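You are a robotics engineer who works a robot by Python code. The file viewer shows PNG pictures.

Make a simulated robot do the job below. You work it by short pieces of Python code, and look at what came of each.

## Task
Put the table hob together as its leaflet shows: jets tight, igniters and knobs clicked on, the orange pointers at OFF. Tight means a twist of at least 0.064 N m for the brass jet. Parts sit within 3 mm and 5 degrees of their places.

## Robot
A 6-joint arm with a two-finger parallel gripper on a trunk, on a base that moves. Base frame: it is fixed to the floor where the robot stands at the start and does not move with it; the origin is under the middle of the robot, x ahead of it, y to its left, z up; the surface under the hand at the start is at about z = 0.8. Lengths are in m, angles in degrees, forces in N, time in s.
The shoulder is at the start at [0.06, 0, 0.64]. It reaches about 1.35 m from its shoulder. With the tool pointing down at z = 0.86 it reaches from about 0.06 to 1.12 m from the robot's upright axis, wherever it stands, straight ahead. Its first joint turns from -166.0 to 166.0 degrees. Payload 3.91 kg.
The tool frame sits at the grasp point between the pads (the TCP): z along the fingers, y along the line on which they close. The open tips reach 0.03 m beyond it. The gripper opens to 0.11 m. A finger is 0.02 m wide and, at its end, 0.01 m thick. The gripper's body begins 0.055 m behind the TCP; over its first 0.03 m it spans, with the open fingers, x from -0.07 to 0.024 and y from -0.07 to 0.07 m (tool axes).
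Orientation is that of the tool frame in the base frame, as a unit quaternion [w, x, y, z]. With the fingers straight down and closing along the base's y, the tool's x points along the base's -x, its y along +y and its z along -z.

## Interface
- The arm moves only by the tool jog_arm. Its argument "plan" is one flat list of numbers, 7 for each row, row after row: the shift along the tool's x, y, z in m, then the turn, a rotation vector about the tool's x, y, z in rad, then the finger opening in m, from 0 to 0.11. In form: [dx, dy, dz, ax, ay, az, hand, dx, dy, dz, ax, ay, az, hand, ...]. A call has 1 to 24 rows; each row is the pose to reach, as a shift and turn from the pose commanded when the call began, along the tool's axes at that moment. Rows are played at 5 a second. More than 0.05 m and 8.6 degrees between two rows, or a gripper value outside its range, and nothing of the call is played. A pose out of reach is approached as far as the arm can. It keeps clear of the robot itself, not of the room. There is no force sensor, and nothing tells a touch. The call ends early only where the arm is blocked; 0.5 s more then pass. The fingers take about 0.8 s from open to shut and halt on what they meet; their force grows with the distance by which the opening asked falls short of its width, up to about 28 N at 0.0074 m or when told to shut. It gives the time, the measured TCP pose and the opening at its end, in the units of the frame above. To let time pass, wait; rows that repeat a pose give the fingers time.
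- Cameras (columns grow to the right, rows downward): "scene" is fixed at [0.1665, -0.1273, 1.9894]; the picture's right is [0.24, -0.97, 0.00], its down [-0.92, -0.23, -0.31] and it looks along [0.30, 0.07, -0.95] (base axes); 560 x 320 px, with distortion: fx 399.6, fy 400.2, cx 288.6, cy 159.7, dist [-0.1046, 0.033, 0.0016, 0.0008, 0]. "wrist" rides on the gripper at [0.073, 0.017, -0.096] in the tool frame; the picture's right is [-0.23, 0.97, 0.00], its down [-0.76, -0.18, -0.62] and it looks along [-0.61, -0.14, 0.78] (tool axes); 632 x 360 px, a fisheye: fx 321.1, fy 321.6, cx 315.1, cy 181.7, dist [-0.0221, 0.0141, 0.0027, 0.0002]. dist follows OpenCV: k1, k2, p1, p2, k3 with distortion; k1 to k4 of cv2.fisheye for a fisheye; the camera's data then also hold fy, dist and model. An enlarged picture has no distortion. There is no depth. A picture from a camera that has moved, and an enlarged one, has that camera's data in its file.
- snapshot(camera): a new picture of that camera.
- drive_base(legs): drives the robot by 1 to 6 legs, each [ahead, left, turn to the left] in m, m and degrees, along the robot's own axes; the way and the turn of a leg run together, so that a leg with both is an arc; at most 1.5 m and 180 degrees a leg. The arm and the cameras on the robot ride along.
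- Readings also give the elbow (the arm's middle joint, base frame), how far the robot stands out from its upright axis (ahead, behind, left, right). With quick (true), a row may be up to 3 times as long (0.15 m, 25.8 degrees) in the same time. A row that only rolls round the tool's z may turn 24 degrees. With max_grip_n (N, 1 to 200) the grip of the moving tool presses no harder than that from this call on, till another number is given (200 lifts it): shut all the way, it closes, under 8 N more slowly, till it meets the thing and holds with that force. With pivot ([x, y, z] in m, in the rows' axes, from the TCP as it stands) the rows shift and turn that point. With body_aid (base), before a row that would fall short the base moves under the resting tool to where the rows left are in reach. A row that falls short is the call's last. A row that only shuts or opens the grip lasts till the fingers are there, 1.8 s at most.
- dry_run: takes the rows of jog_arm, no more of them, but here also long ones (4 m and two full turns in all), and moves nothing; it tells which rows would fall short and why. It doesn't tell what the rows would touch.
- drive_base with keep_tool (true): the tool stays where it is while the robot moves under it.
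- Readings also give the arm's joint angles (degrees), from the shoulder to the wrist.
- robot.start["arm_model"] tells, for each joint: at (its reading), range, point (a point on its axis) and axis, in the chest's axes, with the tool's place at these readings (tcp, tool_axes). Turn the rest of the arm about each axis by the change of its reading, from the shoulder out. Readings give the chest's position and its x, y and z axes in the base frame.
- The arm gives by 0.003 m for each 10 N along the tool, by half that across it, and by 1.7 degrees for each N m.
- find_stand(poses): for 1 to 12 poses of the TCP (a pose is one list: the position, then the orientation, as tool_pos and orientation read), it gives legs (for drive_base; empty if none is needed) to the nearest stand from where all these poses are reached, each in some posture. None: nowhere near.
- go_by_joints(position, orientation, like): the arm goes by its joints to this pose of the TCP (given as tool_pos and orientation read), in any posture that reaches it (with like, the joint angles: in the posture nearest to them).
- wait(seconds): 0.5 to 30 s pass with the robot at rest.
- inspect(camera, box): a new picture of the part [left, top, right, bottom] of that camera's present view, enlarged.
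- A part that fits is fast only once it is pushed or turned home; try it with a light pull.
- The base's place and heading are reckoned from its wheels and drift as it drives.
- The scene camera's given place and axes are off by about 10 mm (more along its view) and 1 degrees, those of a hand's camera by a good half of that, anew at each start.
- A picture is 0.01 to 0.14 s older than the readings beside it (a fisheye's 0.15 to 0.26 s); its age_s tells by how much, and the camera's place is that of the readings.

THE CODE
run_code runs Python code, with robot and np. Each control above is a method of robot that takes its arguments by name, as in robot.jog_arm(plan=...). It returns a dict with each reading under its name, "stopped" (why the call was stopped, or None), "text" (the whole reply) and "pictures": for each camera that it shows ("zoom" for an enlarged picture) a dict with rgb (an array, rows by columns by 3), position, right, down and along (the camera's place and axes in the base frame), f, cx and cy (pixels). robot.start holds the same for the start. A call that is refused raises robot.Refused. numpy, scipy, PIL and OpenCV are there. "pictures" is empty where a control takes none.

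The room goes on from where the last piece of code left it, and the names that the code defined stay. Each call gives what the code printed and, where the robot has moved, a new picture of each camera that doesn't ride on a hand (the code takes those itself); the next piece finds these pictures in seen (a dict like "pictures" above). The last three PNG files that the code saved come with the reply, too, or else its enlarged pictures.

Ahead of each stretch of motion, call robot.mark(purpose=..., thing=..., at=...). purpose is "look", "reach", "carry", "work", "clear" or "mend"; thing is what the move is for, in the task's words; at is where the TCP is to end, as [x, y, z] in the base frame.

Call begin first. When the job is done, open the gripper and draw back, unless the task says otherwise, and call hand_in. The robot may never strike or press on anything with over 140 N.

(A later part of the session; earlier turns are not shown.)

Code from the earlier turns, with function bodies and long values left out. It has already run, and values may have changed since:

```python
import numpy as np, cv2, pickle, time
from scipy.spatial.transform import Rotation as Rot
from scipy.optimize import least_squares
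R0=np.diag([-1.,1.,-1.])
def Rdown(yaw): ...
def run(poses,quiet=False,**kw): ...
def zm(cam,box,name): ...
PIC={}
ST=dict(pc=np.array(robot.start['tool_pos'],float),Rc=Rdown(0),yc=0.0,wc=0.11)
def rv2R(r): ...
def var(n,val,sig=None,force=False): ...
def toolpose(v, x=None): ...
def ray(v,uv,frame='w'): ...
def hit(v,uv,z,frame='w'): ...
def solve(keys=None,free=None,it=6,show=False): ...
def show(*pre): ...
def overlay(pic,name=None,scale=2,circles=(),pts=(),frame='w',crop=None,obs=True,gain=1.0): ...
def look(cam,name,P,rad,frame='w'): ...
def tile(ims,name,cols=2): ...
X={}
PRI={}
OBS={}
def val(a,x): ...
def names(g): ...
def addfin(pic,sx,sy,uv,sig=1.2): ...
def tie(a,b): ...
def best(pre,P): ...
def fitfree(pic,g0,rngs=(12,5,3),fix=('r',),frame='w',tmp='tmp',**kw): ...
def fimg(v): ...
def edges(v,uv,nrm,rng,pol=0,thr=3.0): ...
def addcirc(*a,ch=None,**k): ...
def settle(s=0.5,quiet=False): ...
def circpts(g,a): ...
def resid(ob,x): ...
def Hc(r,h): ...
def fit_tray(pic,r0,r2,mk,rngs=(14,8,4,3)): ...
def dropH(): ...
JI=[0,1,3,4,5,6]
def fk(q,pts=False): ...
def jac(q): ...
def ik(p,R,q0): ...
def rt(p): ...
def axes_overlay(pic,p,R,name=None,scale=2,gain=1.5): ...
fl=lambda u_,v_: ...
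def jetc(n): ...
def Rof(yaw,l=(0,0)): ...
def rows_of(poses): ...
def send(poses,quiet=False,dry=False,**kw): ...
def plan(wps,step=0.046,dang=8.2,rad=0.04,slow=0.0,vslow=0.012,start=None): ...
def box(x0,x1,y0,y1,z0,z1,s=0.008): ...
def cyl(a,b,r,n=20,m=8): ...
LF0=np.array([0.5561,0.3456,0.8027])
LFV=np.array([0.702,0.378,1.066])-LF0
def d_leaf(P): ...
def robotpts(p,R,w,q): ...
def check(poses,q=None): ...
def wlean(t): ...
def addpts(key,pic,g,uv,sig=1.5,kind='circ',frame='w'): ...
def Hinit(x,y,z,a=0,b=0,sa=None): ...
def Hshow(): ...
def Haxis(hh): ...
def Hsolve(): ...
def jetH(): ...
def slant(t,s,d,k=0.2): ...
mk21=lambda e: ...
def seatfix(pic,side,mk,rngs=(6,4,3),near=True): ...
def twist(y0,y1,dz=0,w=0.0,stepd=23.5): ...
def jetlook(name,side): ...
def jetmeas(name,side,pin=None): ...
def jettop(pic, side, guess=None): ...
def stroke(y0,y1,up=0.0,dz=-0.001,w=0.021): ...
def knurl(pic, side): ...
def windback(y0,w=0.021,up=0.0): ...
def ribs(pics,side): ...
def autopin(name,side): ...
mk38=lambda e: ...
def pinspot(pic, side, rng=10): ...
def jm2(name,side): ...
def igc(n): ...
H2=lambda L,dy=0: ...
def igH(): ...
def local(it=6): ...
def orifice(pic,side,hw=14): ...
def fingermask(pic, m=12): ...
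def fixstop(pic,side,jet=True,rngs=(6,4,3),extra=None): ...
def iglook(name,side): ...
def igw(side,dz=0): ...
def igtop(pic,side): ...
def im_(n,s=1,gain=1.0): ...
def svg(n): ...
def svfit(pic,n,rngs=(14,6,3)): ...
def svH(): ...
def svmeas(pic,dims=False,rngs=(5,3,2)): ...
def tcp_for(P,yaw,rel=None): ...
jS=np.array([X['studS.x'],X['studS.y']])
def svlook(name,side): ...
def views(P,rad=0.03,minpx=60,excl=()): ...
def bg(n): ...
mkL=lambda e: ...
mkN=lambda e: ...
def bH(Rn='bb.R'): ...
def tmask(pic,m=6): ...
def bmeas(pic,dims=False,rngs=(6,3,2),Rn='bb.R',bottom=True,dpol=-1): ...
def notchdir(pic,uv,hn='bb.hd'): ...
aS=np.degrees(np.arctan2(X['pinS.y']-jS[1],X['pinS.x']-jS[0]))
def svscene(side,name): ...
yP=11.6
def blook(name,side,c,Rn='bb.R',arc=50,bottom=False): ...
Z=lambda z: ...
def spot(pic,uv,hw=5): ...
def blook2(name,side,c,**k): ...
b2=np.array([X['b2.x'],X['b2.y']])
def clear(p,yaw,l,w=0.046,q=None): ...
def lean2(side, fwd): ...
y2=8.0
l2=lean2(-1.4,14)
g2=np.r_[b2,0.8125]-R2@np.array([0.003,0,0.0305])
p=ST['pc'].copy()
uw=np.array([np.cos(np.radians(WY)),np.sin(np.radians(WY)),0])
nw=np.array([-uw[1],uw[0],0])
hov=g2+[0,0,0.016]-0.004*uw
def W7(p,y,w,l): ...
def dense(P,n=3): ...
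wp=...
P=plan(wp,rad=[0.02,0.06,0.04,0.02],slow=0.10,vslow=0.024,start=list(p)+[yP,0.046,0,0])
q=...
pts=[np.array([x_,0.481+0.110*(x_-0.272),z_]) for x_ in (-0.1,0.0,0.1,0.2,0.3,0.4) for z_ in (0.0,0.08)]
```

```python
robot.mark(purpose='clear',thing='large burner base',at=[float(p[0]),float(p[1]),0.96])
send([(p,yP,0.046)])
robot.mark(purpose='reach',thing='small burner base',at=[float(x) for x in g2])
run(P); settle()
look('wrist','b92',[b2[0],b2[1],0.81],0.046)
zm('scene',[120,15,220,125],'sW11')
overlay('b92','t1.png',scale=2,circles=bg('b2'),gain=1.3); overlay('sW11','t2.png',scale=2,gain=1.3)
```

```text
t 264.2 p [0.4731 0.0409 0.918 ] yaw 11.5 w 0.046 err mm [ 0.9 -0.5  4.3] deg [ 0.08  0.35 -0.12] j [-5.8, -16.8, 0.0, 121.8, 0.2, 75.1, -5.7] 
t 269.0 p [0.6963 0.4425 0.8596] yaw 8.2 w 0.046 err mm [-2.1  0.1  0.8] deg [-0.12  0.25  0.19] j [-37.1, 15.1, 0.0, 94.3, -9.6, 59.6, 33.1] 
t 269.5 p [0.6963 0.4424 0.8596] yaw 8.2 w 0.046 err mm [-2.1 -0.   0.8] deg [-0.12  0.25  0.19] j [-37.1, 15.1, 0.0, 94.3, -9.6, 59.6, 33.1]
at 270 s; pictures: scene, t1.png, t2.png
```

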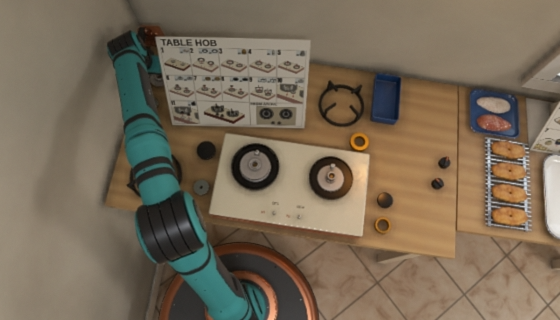

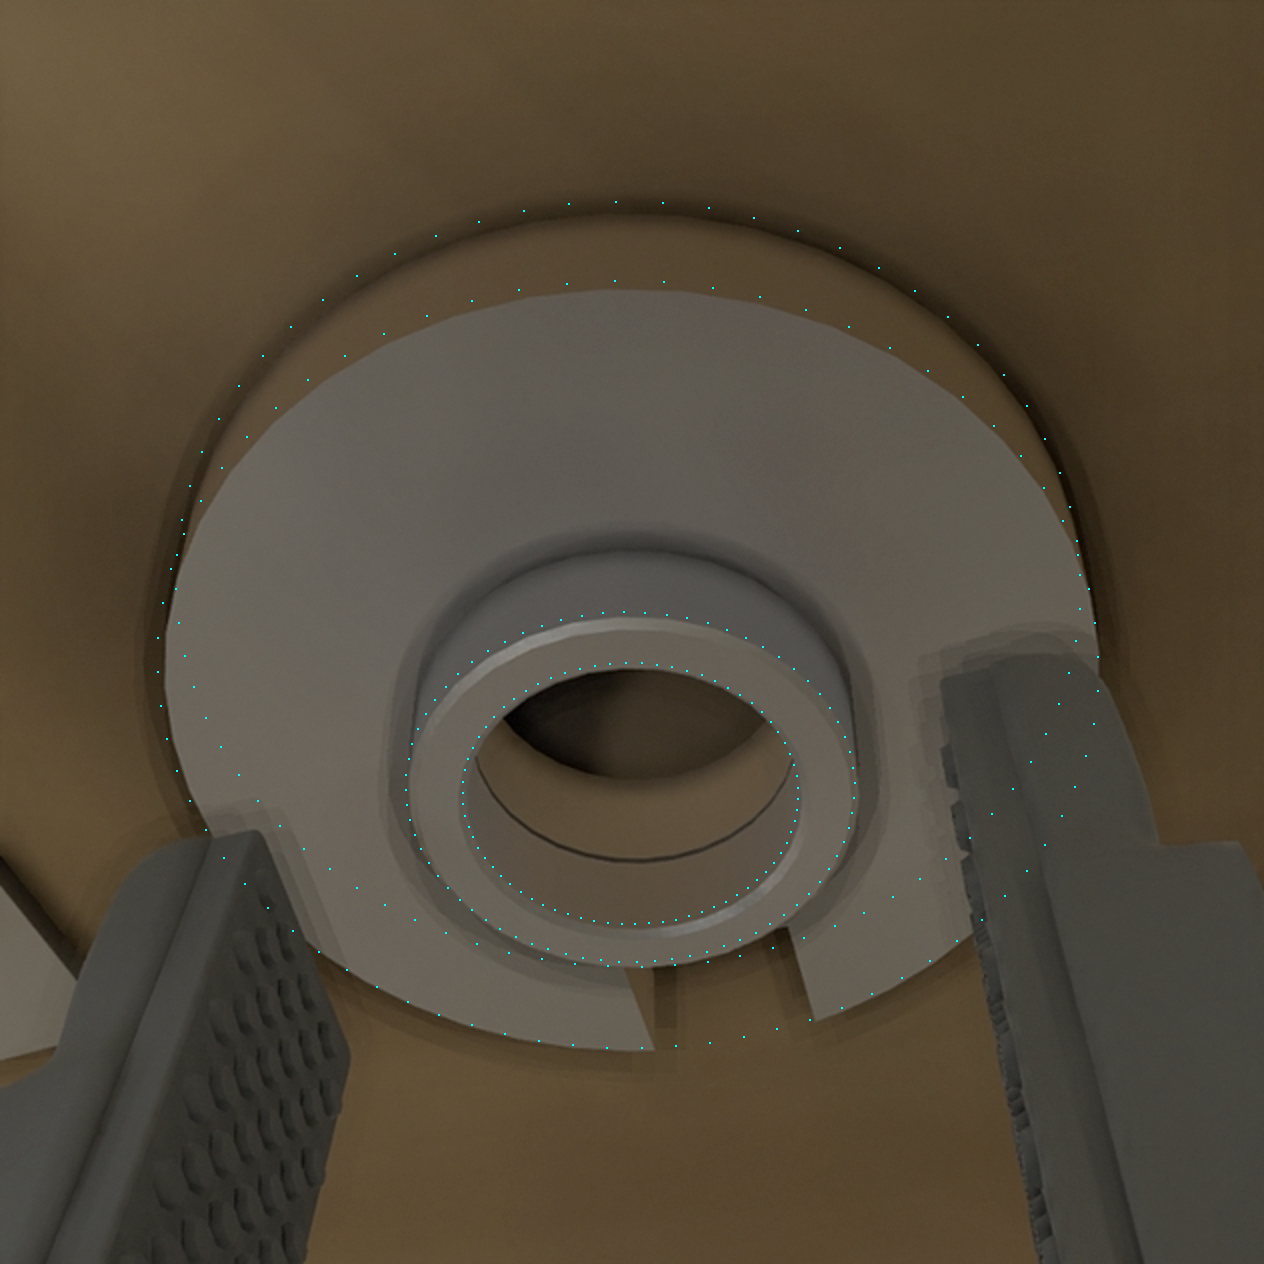

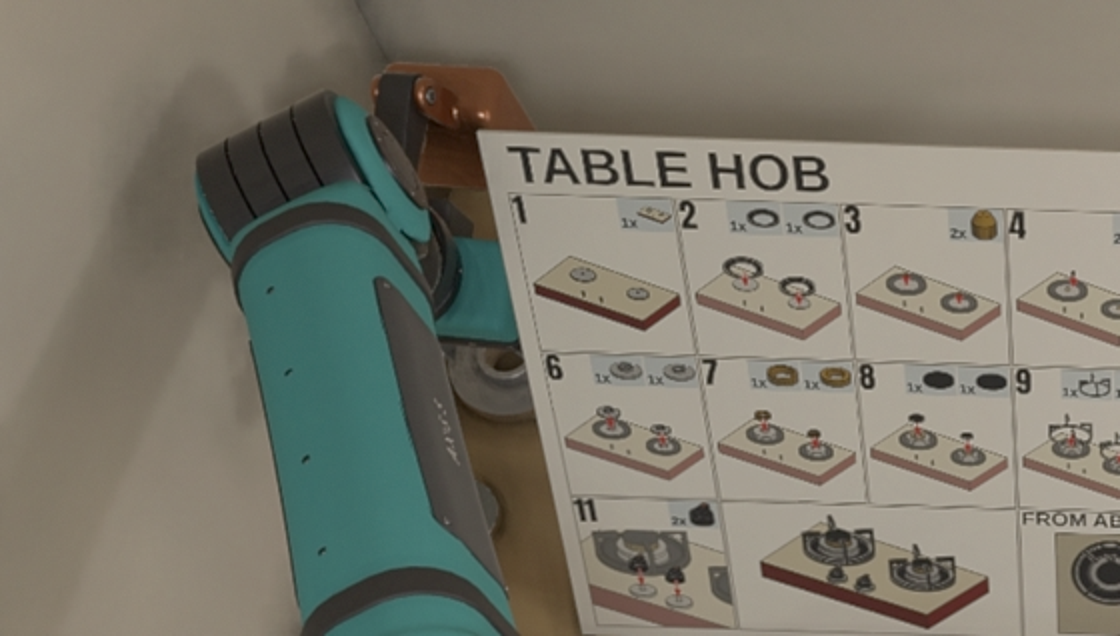

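```python
pt,R=toolpose(PIC['b92']); rel=(np.r_[b2,0.8]-pt)@R
var('bb.Rs',0.0359,0.0002,force=True)
def tilt_of(R):
    up=R.T@[0,0,-1.]; ax=np.cross([0,0,1.],up); return ax/np.linalg.norm(ax)*np.arccos(up[2])
dropH(); a_=tilt_of(R); Hinit(rel[0],rel[1],rel[2],a_[0],a_[1],sa=0.2)
bmeas('b92',rngs=(7,4,3,2),Rn='bb.Rs')
c=pt+R@Haxis(0); print('tcp',pt.round(4),'base',c.round(4))
gd=c+[0,0,0.0096+0.0028]-R@np.array([0.003,0,0.0305]); print('move',((gd-pt)*1e3).round(1),'low corner above disc',(gd+R@[0.01,0,0.0305])[2]-c[2]-0.0096)
overlay('b92','t1.png',scale=1,gain=1.3)
```

```text
H [ 3.62  0.65 60.47] +- [0.07 0.05 0.15] tilt [-1.9 13.8] +- [0.1 0.1]
tcp [0.6966 0.4425 0.8599] base [0.7077 0.4427 0.8003]
move [  6.6   0.6 -16.8] low corner above disc 0.001122939342798
at 270 s; pictures: t1.png
```

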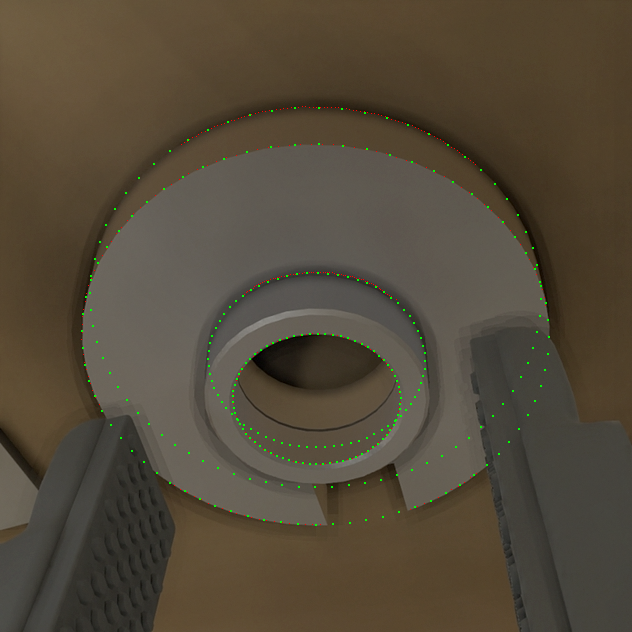

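```python
l2b=lean2(-0.6,14); R2b=Rof(y2,l2b)
gd=c+[0,0,0.0096+0.0030]-R2b@np.array([0.003,0,0.0305]); pg=ST['pc']+(gd-pt)+[0,0,-0.0002]
print(clear(pg,y2,l2b)[0])
mid=ST['pc']+(pg-ST['pc'])*[0.85,0.85,0.5]
send([(mid,y2,0.046,l2b),(pg+[0,0,0.002],y2,0.045,l2b),(pg,y2,0.044,l2b)]); settle()
look('wrist','b93',[b2[0],b2[1],0.81],0.046)
pt,R=toolpose(PIC['b93']); rel=(c-pt)@R; dropH(); a_=tilt_of(R); Hinit(rel[0],rel[1],rel[2],a_[0],a_[1],sa=0.2)
bmeas('b93',rngs=(7,4,3,2),Rn='bb.Rs'); c_=pt+R@Haxis(0)
print('tcp',pt.round(4),'base',c_.round(4),'low corners above disc',[((pt+R@[0.01,s*0.022,0.0305])[2]-c_[2]-0.0096).round(4) for s in (1,-1)],'hub top in tool',(Haxis(-0.015)*1e3).round(1))
overlay('b93','t1.png',scale=1,gain=1.3)
```

```text
{'wall': (0.0181, 'wrist'), 'back': (0.0453, 'copper'), 'leaf': (0.0096, 'wrist')}
t 270.6 p [0.7049 0.4437 0.8426] yaw 7.9 w 0.0443 err mm [-0.   1.1  0.6] deg [-0.06 -0.01 -0.15] j [-36.5, 16.0, 0.0, 94.7, -8.9, 57.7, 32.6] 
t 271.1 p [0.7049 0.4437 0.8427] yaw 7.9 w 0.0443 err mm [-0.   1.1  0.7] deg [-0.06 -0.01 -0.15] j [-36.5, 16.0, 0.0, 94.7, -8.9, 57.7, 32.6] 
H [ 8.53 -0.5  43.37] +- [0.06 0.05 0.13] tilt [-1.1 13.9] +- [0.1 0.1]
tcp [0.7056 0.4443 0.8437] base [0.7079 0.4433 0.7995] low corners above disc [np.float64(0.0021), np.float64(0.0029)] hub top in tool [ 4.9 -0.8 28.8]
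at 271 s; pictures: scene, t1.png
```

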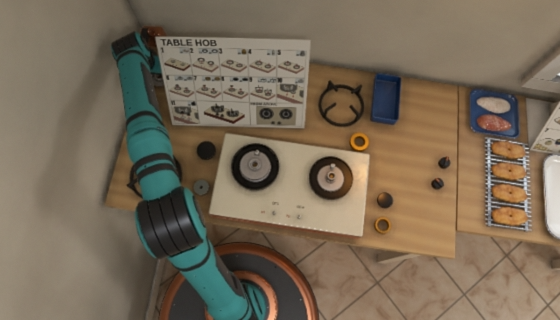

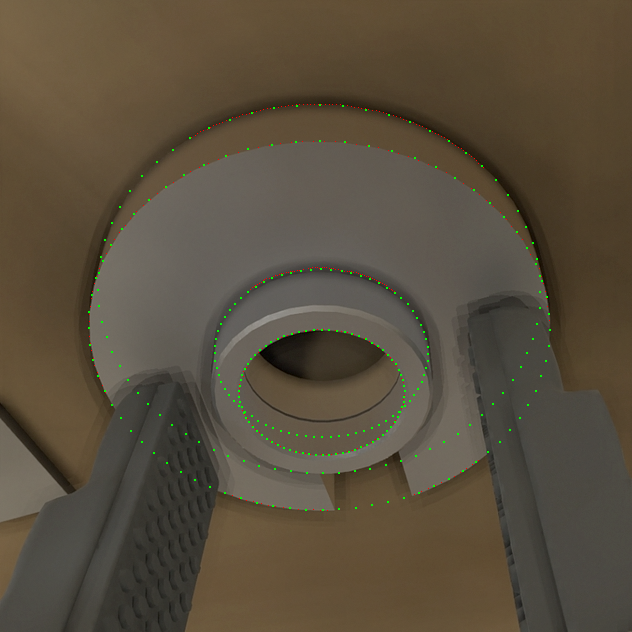

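```python
pg=ST['pc']+[-0.0004,-0.0005,-0.0017]
send([(pg,y2,0.041,l2b),(pg,y2,0,l2b)]); settle()
look('wrist','b94',Haxis(-0.01),0.046,frame='t')
for k in [k for k in OBS if k.startswith('H')]: OBS.pop(k)
for n in 'ab': PRI['H.'+n]=(X['H.'+n],np.radians(1.5))
X['H.z']-=0.0015; X['H.x']-=0.0007; X['H.y']=0.0
bmeas('b94',rngs=(9,5,3,2),Rn='bb.Rs')
overlay('b94','t1.png',scale=2,gain=1.3)
```

```text
t 272.4 p [0.7044 0.4429 0.8432] yaw 7.9 w 0.0324 err mm [-0.1  0.8  2.9] deg [-0.07  0.1  -0.15] j [-36.5, 16.0, 0.0, 94.8, -8.9, 57.6, 32.6] 
t 272.9 p [0.7044 0.443  0.8432] yaw 7.9 w 0.0324 err mm [-0.1  0.9  2.9] deg [-0.07  0.1  -0.15] j [-36.5, 16.0, 0.0, 94.8, -9.0, 57.6, 32.6] 
H [ 8.34  0.45 41.77] +- [0.07 0.05 0.13] tilt [-1.1 13.9] +- [0.2 0.1]
at 273 s; pictures: scene, t1.png
```

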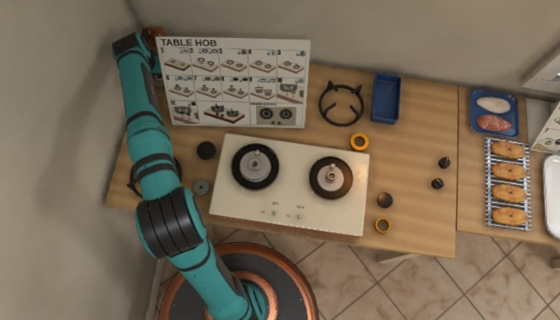

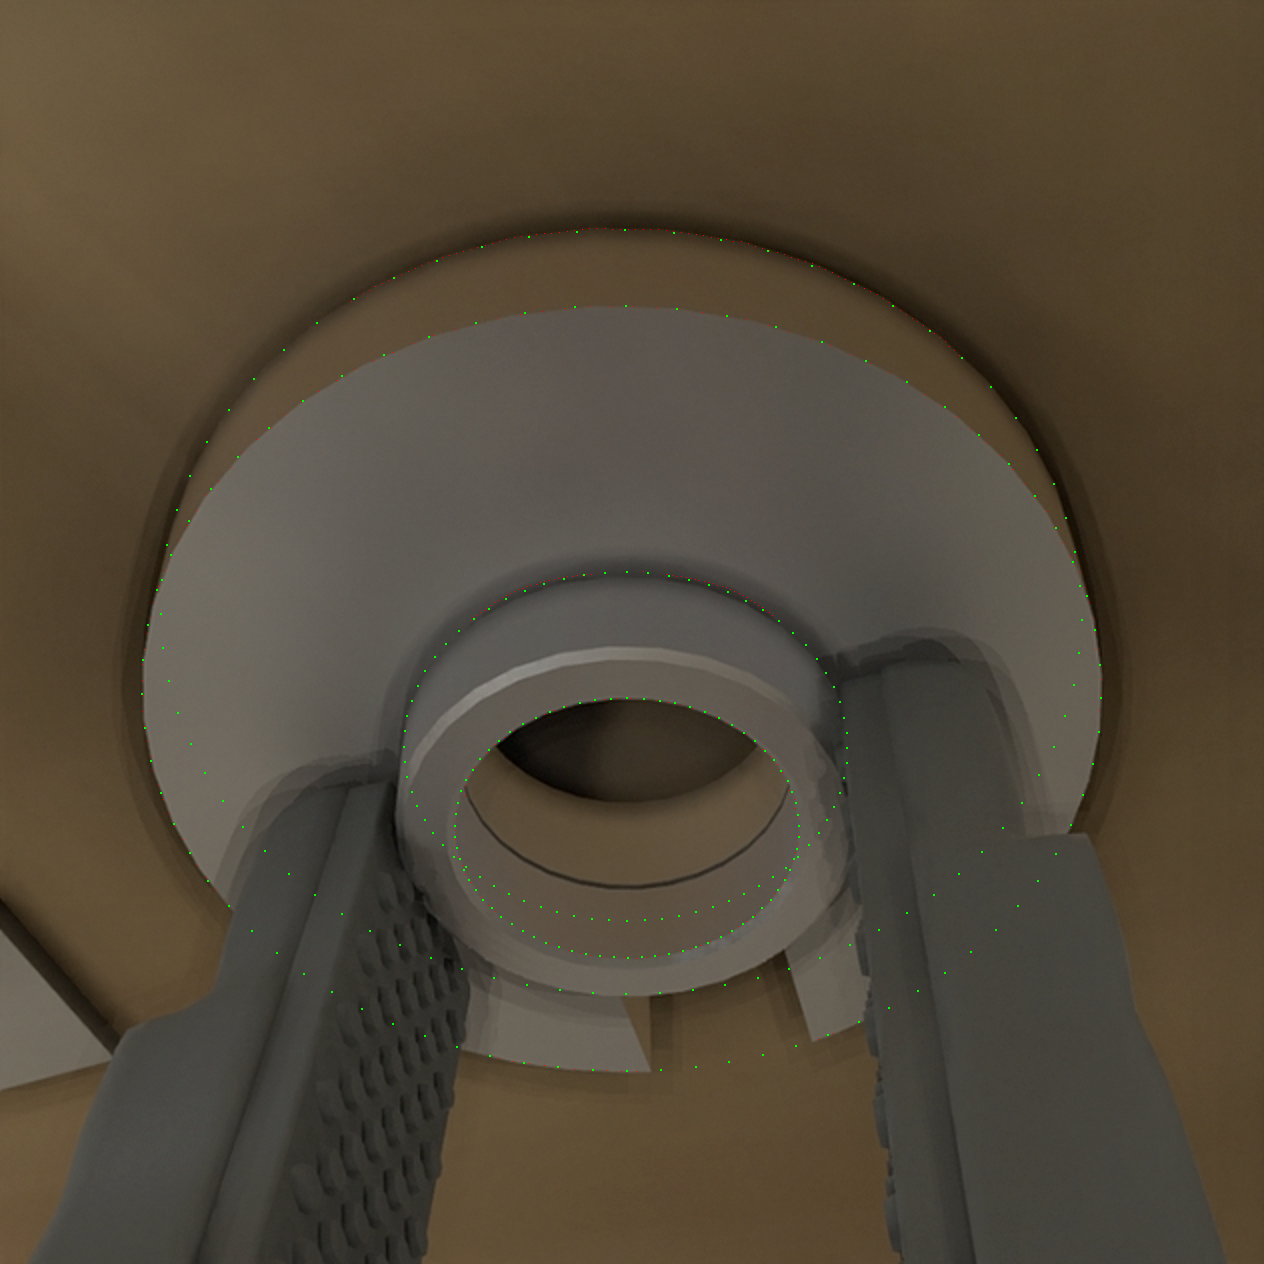

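```python
def partpts(pic,uv,hh):
    o,d=ray(PIC[pic],uv,'t'); Rt=rv2R([X['H.a'],X['H.b'],0]); o=(o-Haxis(0))@Rt; d=d@Rt; return (o+d*((hh-o[2])/d[:,2:3]))[:,:2]
Q=partpts('b94',H2([(651,1072),(813,1042)]),X['bb.hd']); m=Q.mean(0); print(np.linalg.norm(Q[0]-Q[1]),np.linalg.norm(Q,axis=1)); NV=np.r_[m/np.linalg.norm(m),0]
def decomp(R,y0):
    def f(x): return Rot.from_matrix(Rof(x[0],x[1:])@R.T).as_rotvec()
    s=least_squares(f,[y0,0,0]); return s.x[0],tuple(s.x[1:])
def pose_for(az,NV,a=None,b=None,y0=0):
    Rt=rv2R([X['H.a'] if a is None else a,X['H.b'] if b is None else b,0]); cur=np.degrees(np.arctan2(*(R0@NV)[[1,0]]))
    return decomp(Rdown(az-cur)@Rt.T,y0)
print('notch now',np.degrees(np.arctan2(*(ST['R']@rv2R([X['H.a'],X['H.b'],0])@NV)[[1,0]])))
cS=jS+[0.0,-0.0002]
yP,lP=pose_for(aS+0.3,NV,a=np.radians(-0.5)); print(yP,lP)
REL=Haxis(0)
t=np.r_[cS,0.8995]-Rof(yP,lP)@REL-[-0.0006,0.0003,0.0025]
p=ST['pc'].copy()
wp=[W7(p+[0,0,0.020]-0.006*uw,y2,0,l2),W7(g2-0.13*uw+[0,0,0.05]-0.004*nw,y2,0,lean2(-0.5,14)),W7([0.478,0.39,0.955],y2,0,lean2(0,14)),W7([0.478,0.25,0.968],y2,0,lP),W7([t[0],t[1]+0.003,0.966],yP,0,lP),W7(t,yP,0,lP)]
P=plan(wp,rad=[0.012,0.04,0.05,0.03,0.018],slow=0.012,step=0.042)
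q=np.array(ST['j'])[JI]
for s in dense([(p,y2,0,l2b)]+P,2)[:22]:
    o,q=clear(s[0],s[1],s[3],q=q); print(s[0].round(3),o['wall'],o['leaf'])
print(len(P))
```

```text
0.015068456393005603 [0.03610735 0.03610792]
notch now 8.376245018297757
5.7669497469192645 (np.float64(0.8991068125992012), np.float64(-13.878612754580116))
[0.705 0.442 0.84 ] (0.0186, 'wrist') (0.0093, 'wrist')
[0.701 0.442 0.849] (0.0174, 'wrist') (0.0118, 'wrist')
[0.698 0.441 0.857] (0.0162, 'wrist') (0.0118, 'body')
[0.679 0.439 0.863] (0.0167, 'wrist') (0.0113, 'body')
[0.661 0.436 0.87 ] (0.0172, 'wrist') (0.0106, 'body')
[0.641 0.434 0.875] (0.0181, 'wrist') (0.0109, 'body')
[0.621 0.431 0.88 ] (0.019, 'wrist') (0.0115, 'body')
[0.602 0.428 0.887] (0.0205, 'wrist') (0.0171, 'body')
[0.582 0.425 0.893] (0.022, 'wrist') (0.029, 'fing')
[0.564 0.42  0.902] (0.0253, 'wrist') (0.027, 'copper')
[0.546 0.415 0.911] (0.0286, 'wrist') (0.0256, 'copper')
[0.529 0.408 0.922] (0.0333, 'wrist') (0.0338, 'copper')
[0.513 0.402 0.933] (0.0379, 'wrist') (0.0499, 'copper')
[0.499 0.39  0.942] (0.0489, 'wrist') (0.0649, 'copper')
[0.486 0.377 0.951] (0.0599, 'wrist') (0.0822, 'copper')
[0.482 0.358 0.956] (0.079, 'wrist') (0.0899, 'copper')
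[0.478 0.338 0.96 ] (0.0981, 'wrist') (0.0976, 'copper')
[0.478 0.317 0.962] (0.1186, 'wrist') (0.1009, 'copper')
[0.478 0.296 0.964] (0.1392, 'wrist') (0.1047, 'copper')
[0.478 0.276 0.965] (0.16, 'wrist') (0.1095, 'copper')
[0.478 0.255 0.967] (0.1809, 'wrist') (0.1143, 'copper')
[0.479 0.234 0.967] (0.2023, 'wrist') (0.1181, 'copper')
22
at 273 s; pictures: none, as the robot has not moved
```

```python
wp[0]=W7(p+[0,0,0.020]-0.006*uw+0.002*nw,y2,0,l2); wp[1]=W7(g2-0.13*uw+[0,0,0.05]-0.002*nw,y2,0,lean2(-0.5,14))
P=plan(wp,rad=[0.012,0.04,0.05,0.03,0.018],slow=0.012,step=0.042)
robot.mark(purpose='carry',thing='small burner base',at=[float(t[0]),float(t[1]),0.917])
run(P); settle()
pt95,R95,e95=blook('b95','S',cS,Rn='bb.Rs',bottom=True)
def partworld(R): 
    M=R@rv2R([X['H.a'],X['H.b'],0]); up=-M[:,2]; print('part up tilt deg',np.degrees(up[:2]).round(2)); return M
M=partworld(R95)
```

```text
t 278.7 p [ 0.4934 -0.1775  0.9415] yaw 5.9 w 0.0324 err mm [-2.  -0.4  1.9] deg [0.01 0.   0.13] j [25.1, -16.1, 0.0, 119.3, 7.4, 64.6, -33.6] 
t 279.2 p [ 0.4934 -0.1774  0.9415] yaw 5.9 w 0.0324 err mm [-2.  -0.3  1.9] deg [0.13 0.01 0.14] j [25.1, -16.1, 0.0, 119.3, 7.4, 64.6, -33.6] 
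H [ 8.27  0.41 41.91] +- [0.09 0.07 0.16] tilt [-1.1 13.9] +- [0.2 0.2]
b95 tcp [ 0.4947 -0.1771  0.9417] true-cmd [-0.7 -0.   2.1] yaw 6.03 part - place [ 0.03 -0.33 23.  ]
part up tilt deg [ 0.01 -0.63]
at 279 s; pictures: scene, b95.png
```

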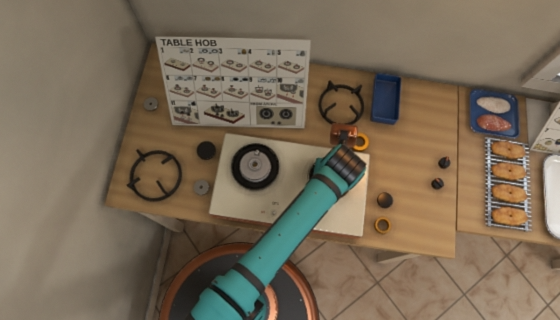

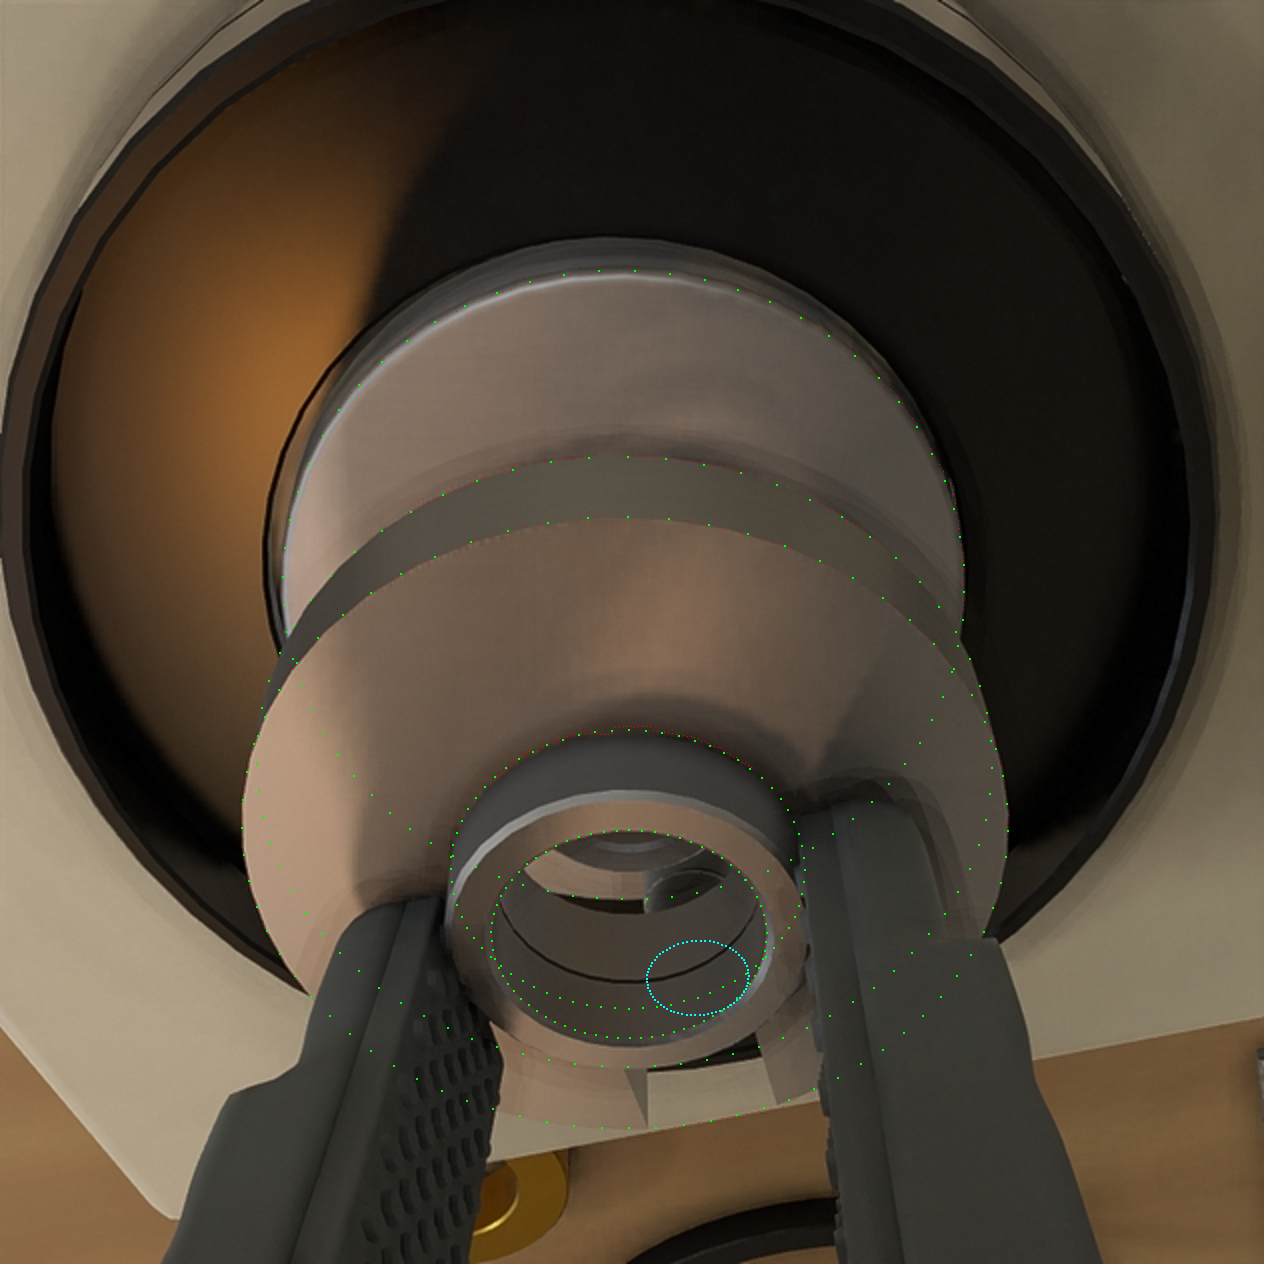

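```python
Q=partpts('b95',H2([(648,1127),(777,1103)]),X['bb.hd']); m=Q.mean(0); NV2=np.r_[m/np.linalg.norm(m),0]; print(np.degrees(np.arctan2(NV[1],-NV[0])),np.degrees(np.arctan2(NV2[1],-NV2[0])),'notch world',np.degrees(np.arctan2(*(M@NV2)[[1,0]])))
yP,lP=pose_for(aS+0.2,(NV+NV2)/2); off=pt95-ST['pc']
p=np.r_[cS,0.8955]-Rof(yP,lP)@Haxis(0)-off+[-0.0002,0,0]; print(yP,lP,(p-ST['pc'])*1e3)
send([(p,yP,0,lP)]); settle()
pt96,R96,e96=blook('b96','S',cS,Rn='bb.Rs',bottom=True); M=partworld(R96); print('notch world',np.degrees(np.arctan2(*(M@NV)[[1,0]])))
```

```text
0.5090833399961353 0.5858569182261392 notch world 6.692204738898646
5.628562957804037 (np.float64(0.2784958546111535), np.float64(-13.94137536061047)) [-0.2414897   0.81279155 -3.49726169]
t 279.8 p [ 0.4945 -0.1766  0.9382] yaw 5.5 w 0.0324 err mm [-0.7 -0.3  2.1] deg [ 0.19 -0.07 -0.06] j [24.8, -16.2, 0.0, 119.8, 6.9, 64.0, -32.8] 
t 280.3 p [ 0.4946 -0.1767  0.9382] yaw 5.5 w 0.0324 err mm [-0.6 -0.4  2.1] deg [ 0.19 -0.07 -0.06] j [24.8, -16.2, 0.0, 119.8, 6.8, 63.9, -32.7] 
H [ 8.31  0.38 41.94] +- [0.11 0.07 0.16] tilt [-1.  14.1] +- [0.2 0.3]
b96 tcp [ 0.4945 -0.1763  0.938 ] true-cmd [-0.7 -0.   1.9] yaw 5.55 part - place [-0.19  0.11 19.29]
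part up tilt deg [ 0.14 -0.1 ]
notch world 6.0705082301365065
at 280 s; pictures: scene, b96.png
```

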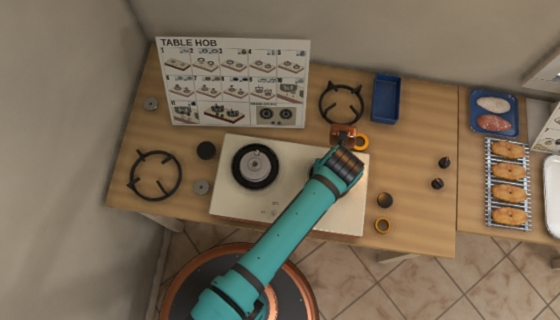

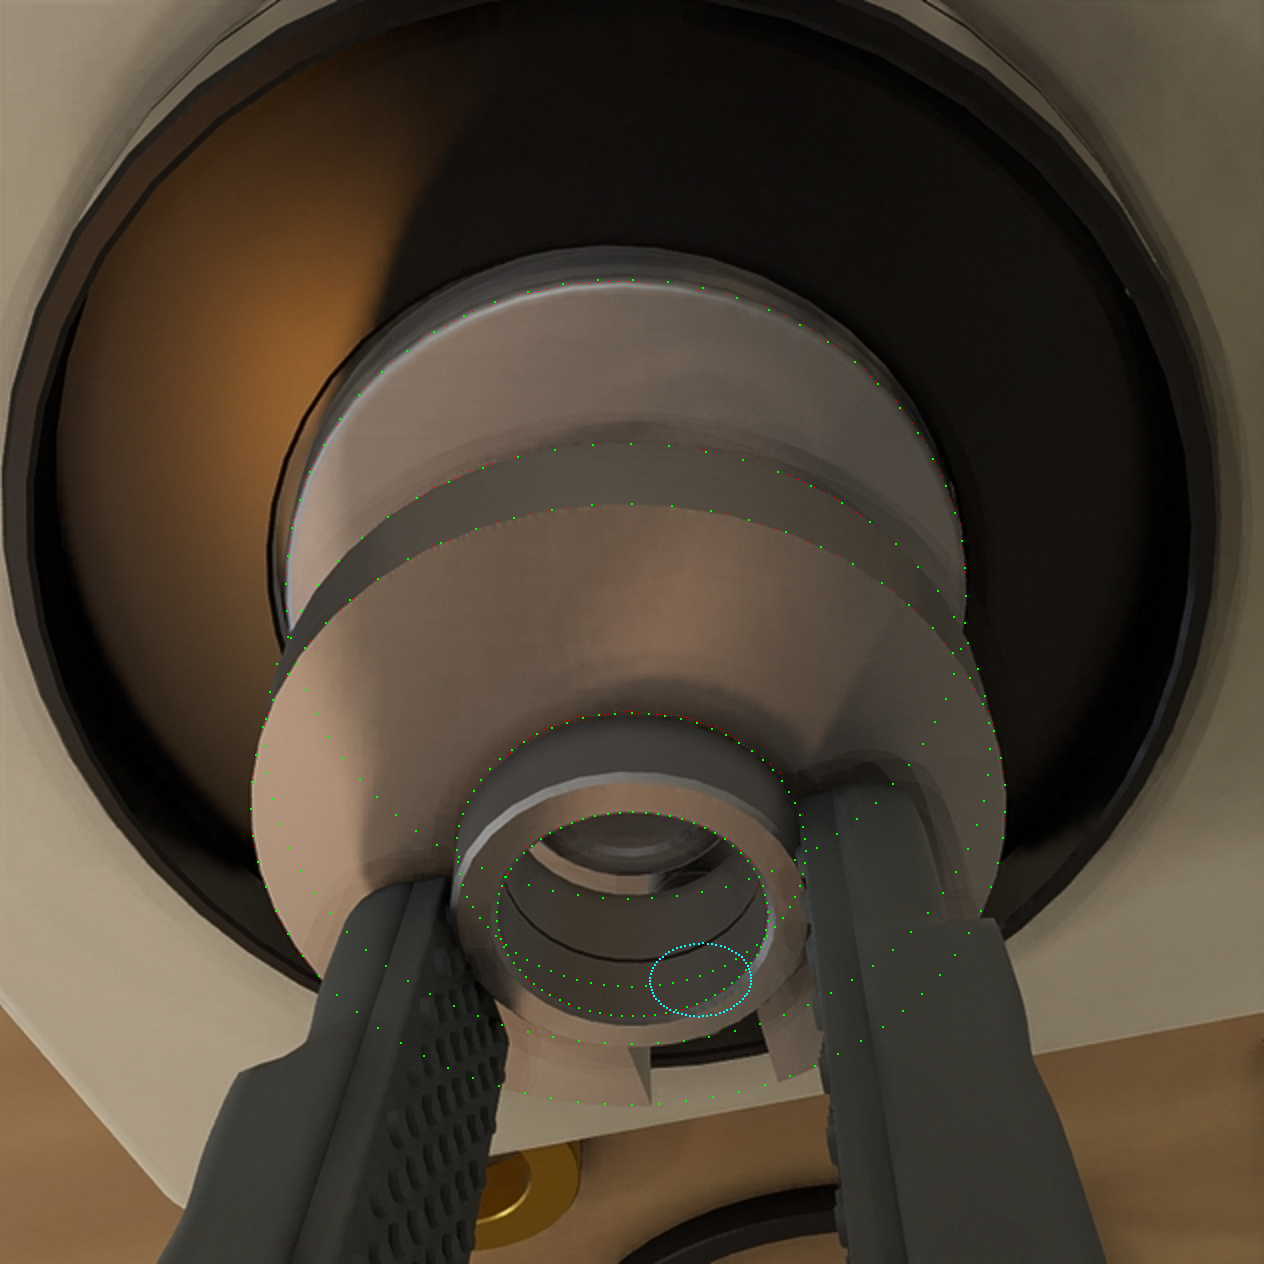

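```python
p=ST['pc'].copy(); Z=lambda z:np.r_[p[:2],z]; z0=p[2]
send([(Z(z0-0.003),yP,0,lP),(Z(z0-0.007),yP,0,lP)])
if ST['p'][2]-ST['pc'][2]<0.0045:
    p[:2]+=[-0.0003,0]
    send([(Z(z0-0.013),yP,0,lP),(Z(z0-0.018),yP,0,lP),(Z(z0-0.0208),yP,0,lP)])
settle()
pt97,R97,e97=blook('b97','S',jS,Rn='bb.Rs',bottom=True); M=partworld(R97)
```

```text
t 281.2 p [ 0.4932 -0.1738  0.9315] yaw 5.5 w 0.0324 err mm [-2.   2.5  2.4] deg [ 0.19 -0.07 -0.06] j [24.7, -16.2, 0.0, 120.5, 6.9, 63.2, -32.8] 
t 282.1 p [ 0.4942 -0.1753  0.9205] yaw 5.5 w 0.0324 err mm [-0.7  1.   5.2] deg [ 0.19 -0.07 -0.06] j [24.7, -15.9, 0.0, 121.6, 6.9, 61.8, -32.9] 
t 282.6 p [ 0.4941 -0.1753  0.9204] yaw 5.5 w 0.0324 err mm [-0.8  1.   5.1] deg [ 0.19 -0.07 -0.06] j [24.7, -15.9, 0.0, 121.6, 6.9, 61.8, -32.9] 
H [ 8.27  0.38 41.9 ] +- [0.09 0.08 0.18] tilt [-1.1 13.8] +- [0.3 0.2]
b97 tcp [ 0.4943 -0.1753  0.9189] true-cmd [-0.6  1.   3.6] yaw 5.63 part - place [-0.27  0.84  0.24]
part up tilt deg [-0.21 -0.06]
at 283 s; pictures: scene, b97.png
```

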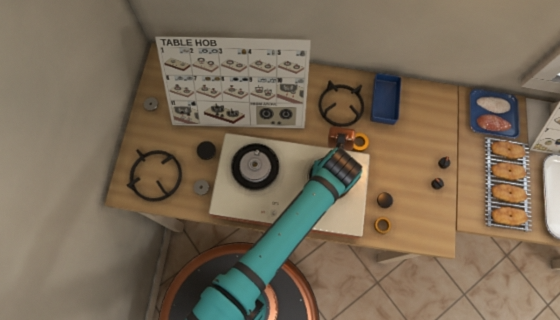

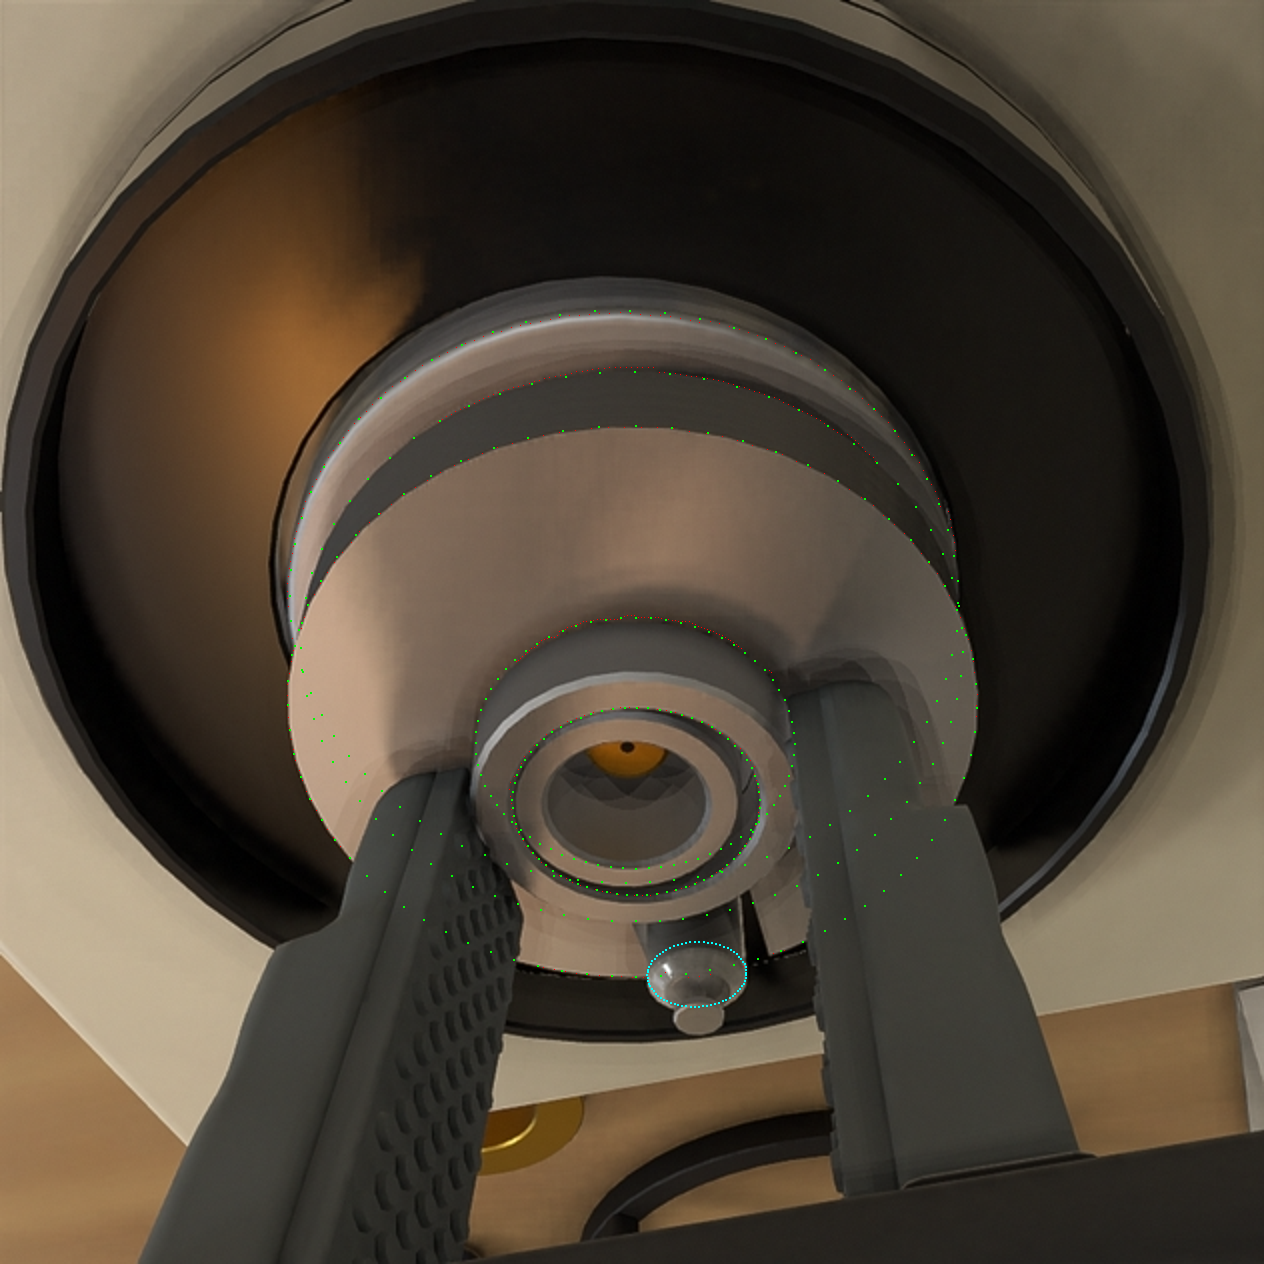

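```python
zm('scene',[362,190,404,238],'sC1'); zm('scene',[343,126,375,158],'sC2'); zm('scene',[190,134,222,166],'sC3'); zm('scene',[366,211,398,241],'sC4')
tile([im_('sC1'),im_('sC2'),im_('sC3'),im_('sC4')],'t1.png')
for P_ in ([0.6492,-0.2412,0.81],[0.41,-0.36,0.81],[0.49,-0.35,0.81],[0.50,0.21,0.81]): print(views(P_,minpx=45))
```

```text
[('w0c', 86, [224.0, 417.0]), ('w1d', 68, [96.0, 160.0]), ('w2c', 168, [245.0, 355.0]), ('w7a', 46, [138.0, 610.0]), ('w11a', 64, [435.0, 524.0]), ('w12a', 65, [458.0, 530.0]), ('w13a', 66, [463.0, 538.0]), ('w14a', 67, [465.0, 537.0]), ('w15a', 60, [439.0, 514.0]), ('w16a', 60, [439.0, 514.0]), ('w17a', 60, [436.0, 514.0]), ('b95', 69, [218.0, 583.0]), ('b96', 68, [225.0, 577.0]), ('b97', 64, [230.0, 542.0])]
[]
[('w0a', 48, [128.0, 308.0]), ('w0b', 84, [36.0, 387.0]), ('w1b', 55, [5.0, 304.0]), ('w7s', 116, [36.0, 202.0]), ('w11a', 56, [40.0, 610.0]), ('w12a', 57, [55.0, 616.0]), ('w13a', 58, [54.0, 625.0]), ('w14a', 59, [54.0, 628.0]), ('w15a', 53, [67.0, 592.0]), ('w16a', 52, [67.0, 592.0]), ('w17a', 52, [65.0, 591.0])]
[('w7c', 201, [255.0, 349.0])]
at 283 s; pictures: t1.png
```

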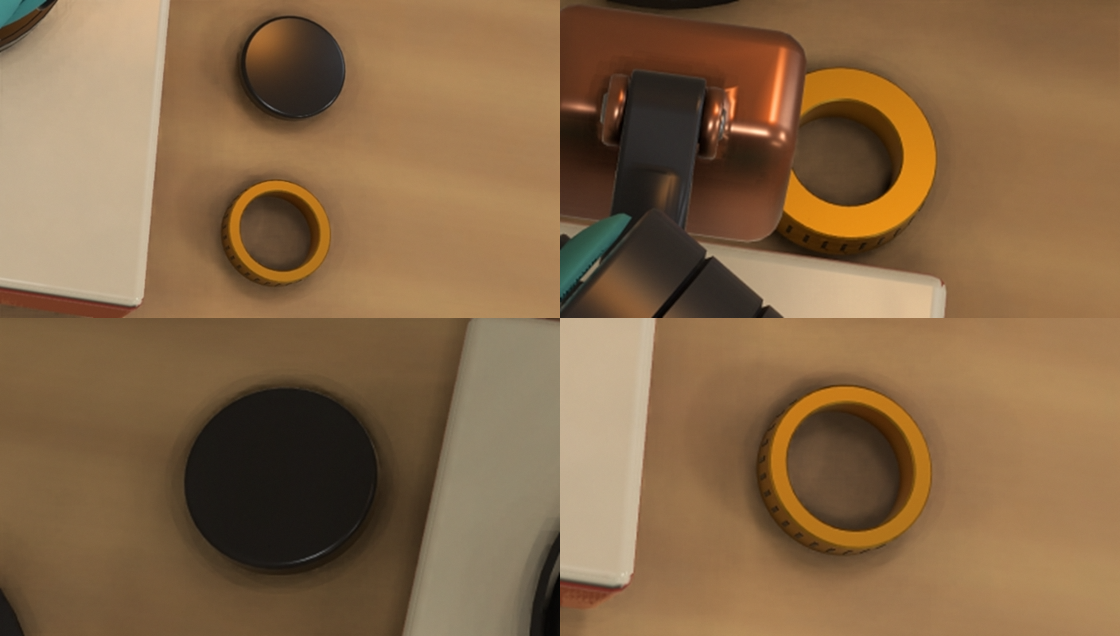

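```python
cS_=hit(PIC['sC4'],(286,148),0.815)[0]; kS_=hit(PIC['sC1'],(294,65),0.81)[0]; kL_=hit(PIC['sC3'],(281,158),0.81)[0]; print(cS_,kS_,kL_)
for n,v_ in (('cL.x',0.6492),('cL.y',-0.2412),('cL.R',0.029),('cL.ri',0.018),('c.z',0.815),('cS.x',cS_[0]),('cS.y',cS_[1]),('cS.R',0.023),('cS.ri',0.018),('kS.x',kS_[0]),('kS.y',kS_[1]),('kS.R',0.023),('kL.x',kL_[0]),('kL.y',kL_[1]),('kL.R',0.029),('k.z',0.81)): var(n,v_,force=True)
def cg(n): return [[n+'.x',n+'.y','c.z',n+'.R'],[n+'.x',n+'.y','c.z',n+'.ri'],[n+'.x',n+'.y',0.8,n+'.R'],[n+'.x',n+'.y',0.8,n+'.ri']]
for rng in (8,4,3,2):
    ks=[]
    for n,pic,mk in (('cL','w0c',None),('cL','w1d',None),('cL','w2c',None),('cL','sC2',lambda e:e[:,0]>252),('cS','sC4',None)):
        g=cg(n); ks+=[addcirc(n+'o',pic,g[0],rng,pol=-1,mask=mk,ch=(1,0.5,-0.7)),addcirc(n+'i',pic,g[1],rng,pol=1,mask=mk,ch=(1,0.5,-0.7))]
    solve(keys=ks,free=lambda n:n[:3] in('cL.','cS.') or n=='c.z')
show('cL.','cS.','c.z')
tile([overlay('w0c',scale=1,circles=cg('cL')[2:]),overlay('w2c',scale=1,circles=cg('cL')[2:]),im_('w7c'),im_('w7s')],'t1.png'); overlay('sC4','t2.png',scale=2,circles=cg('cS')[2:])
```

```text
[ 0.41185298 -0.36048544  0.815     ] [ 0.48949514 -0.35529828  0.81      ] [0.50161077 0.21281141 0.81      ]
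cL. x=0.6506(0.0) y=-0.2419(0.0) R=0.0285(0.0) ri=0.0179(0.0)
cS. x=0.4122(0.1) y=-0.3616(0.1) R=0.0225(0.1) ri=0.0182(0.1)
c.z =0.8151(0.1)
at 283 s; pictures: t1.png, t2.png
```

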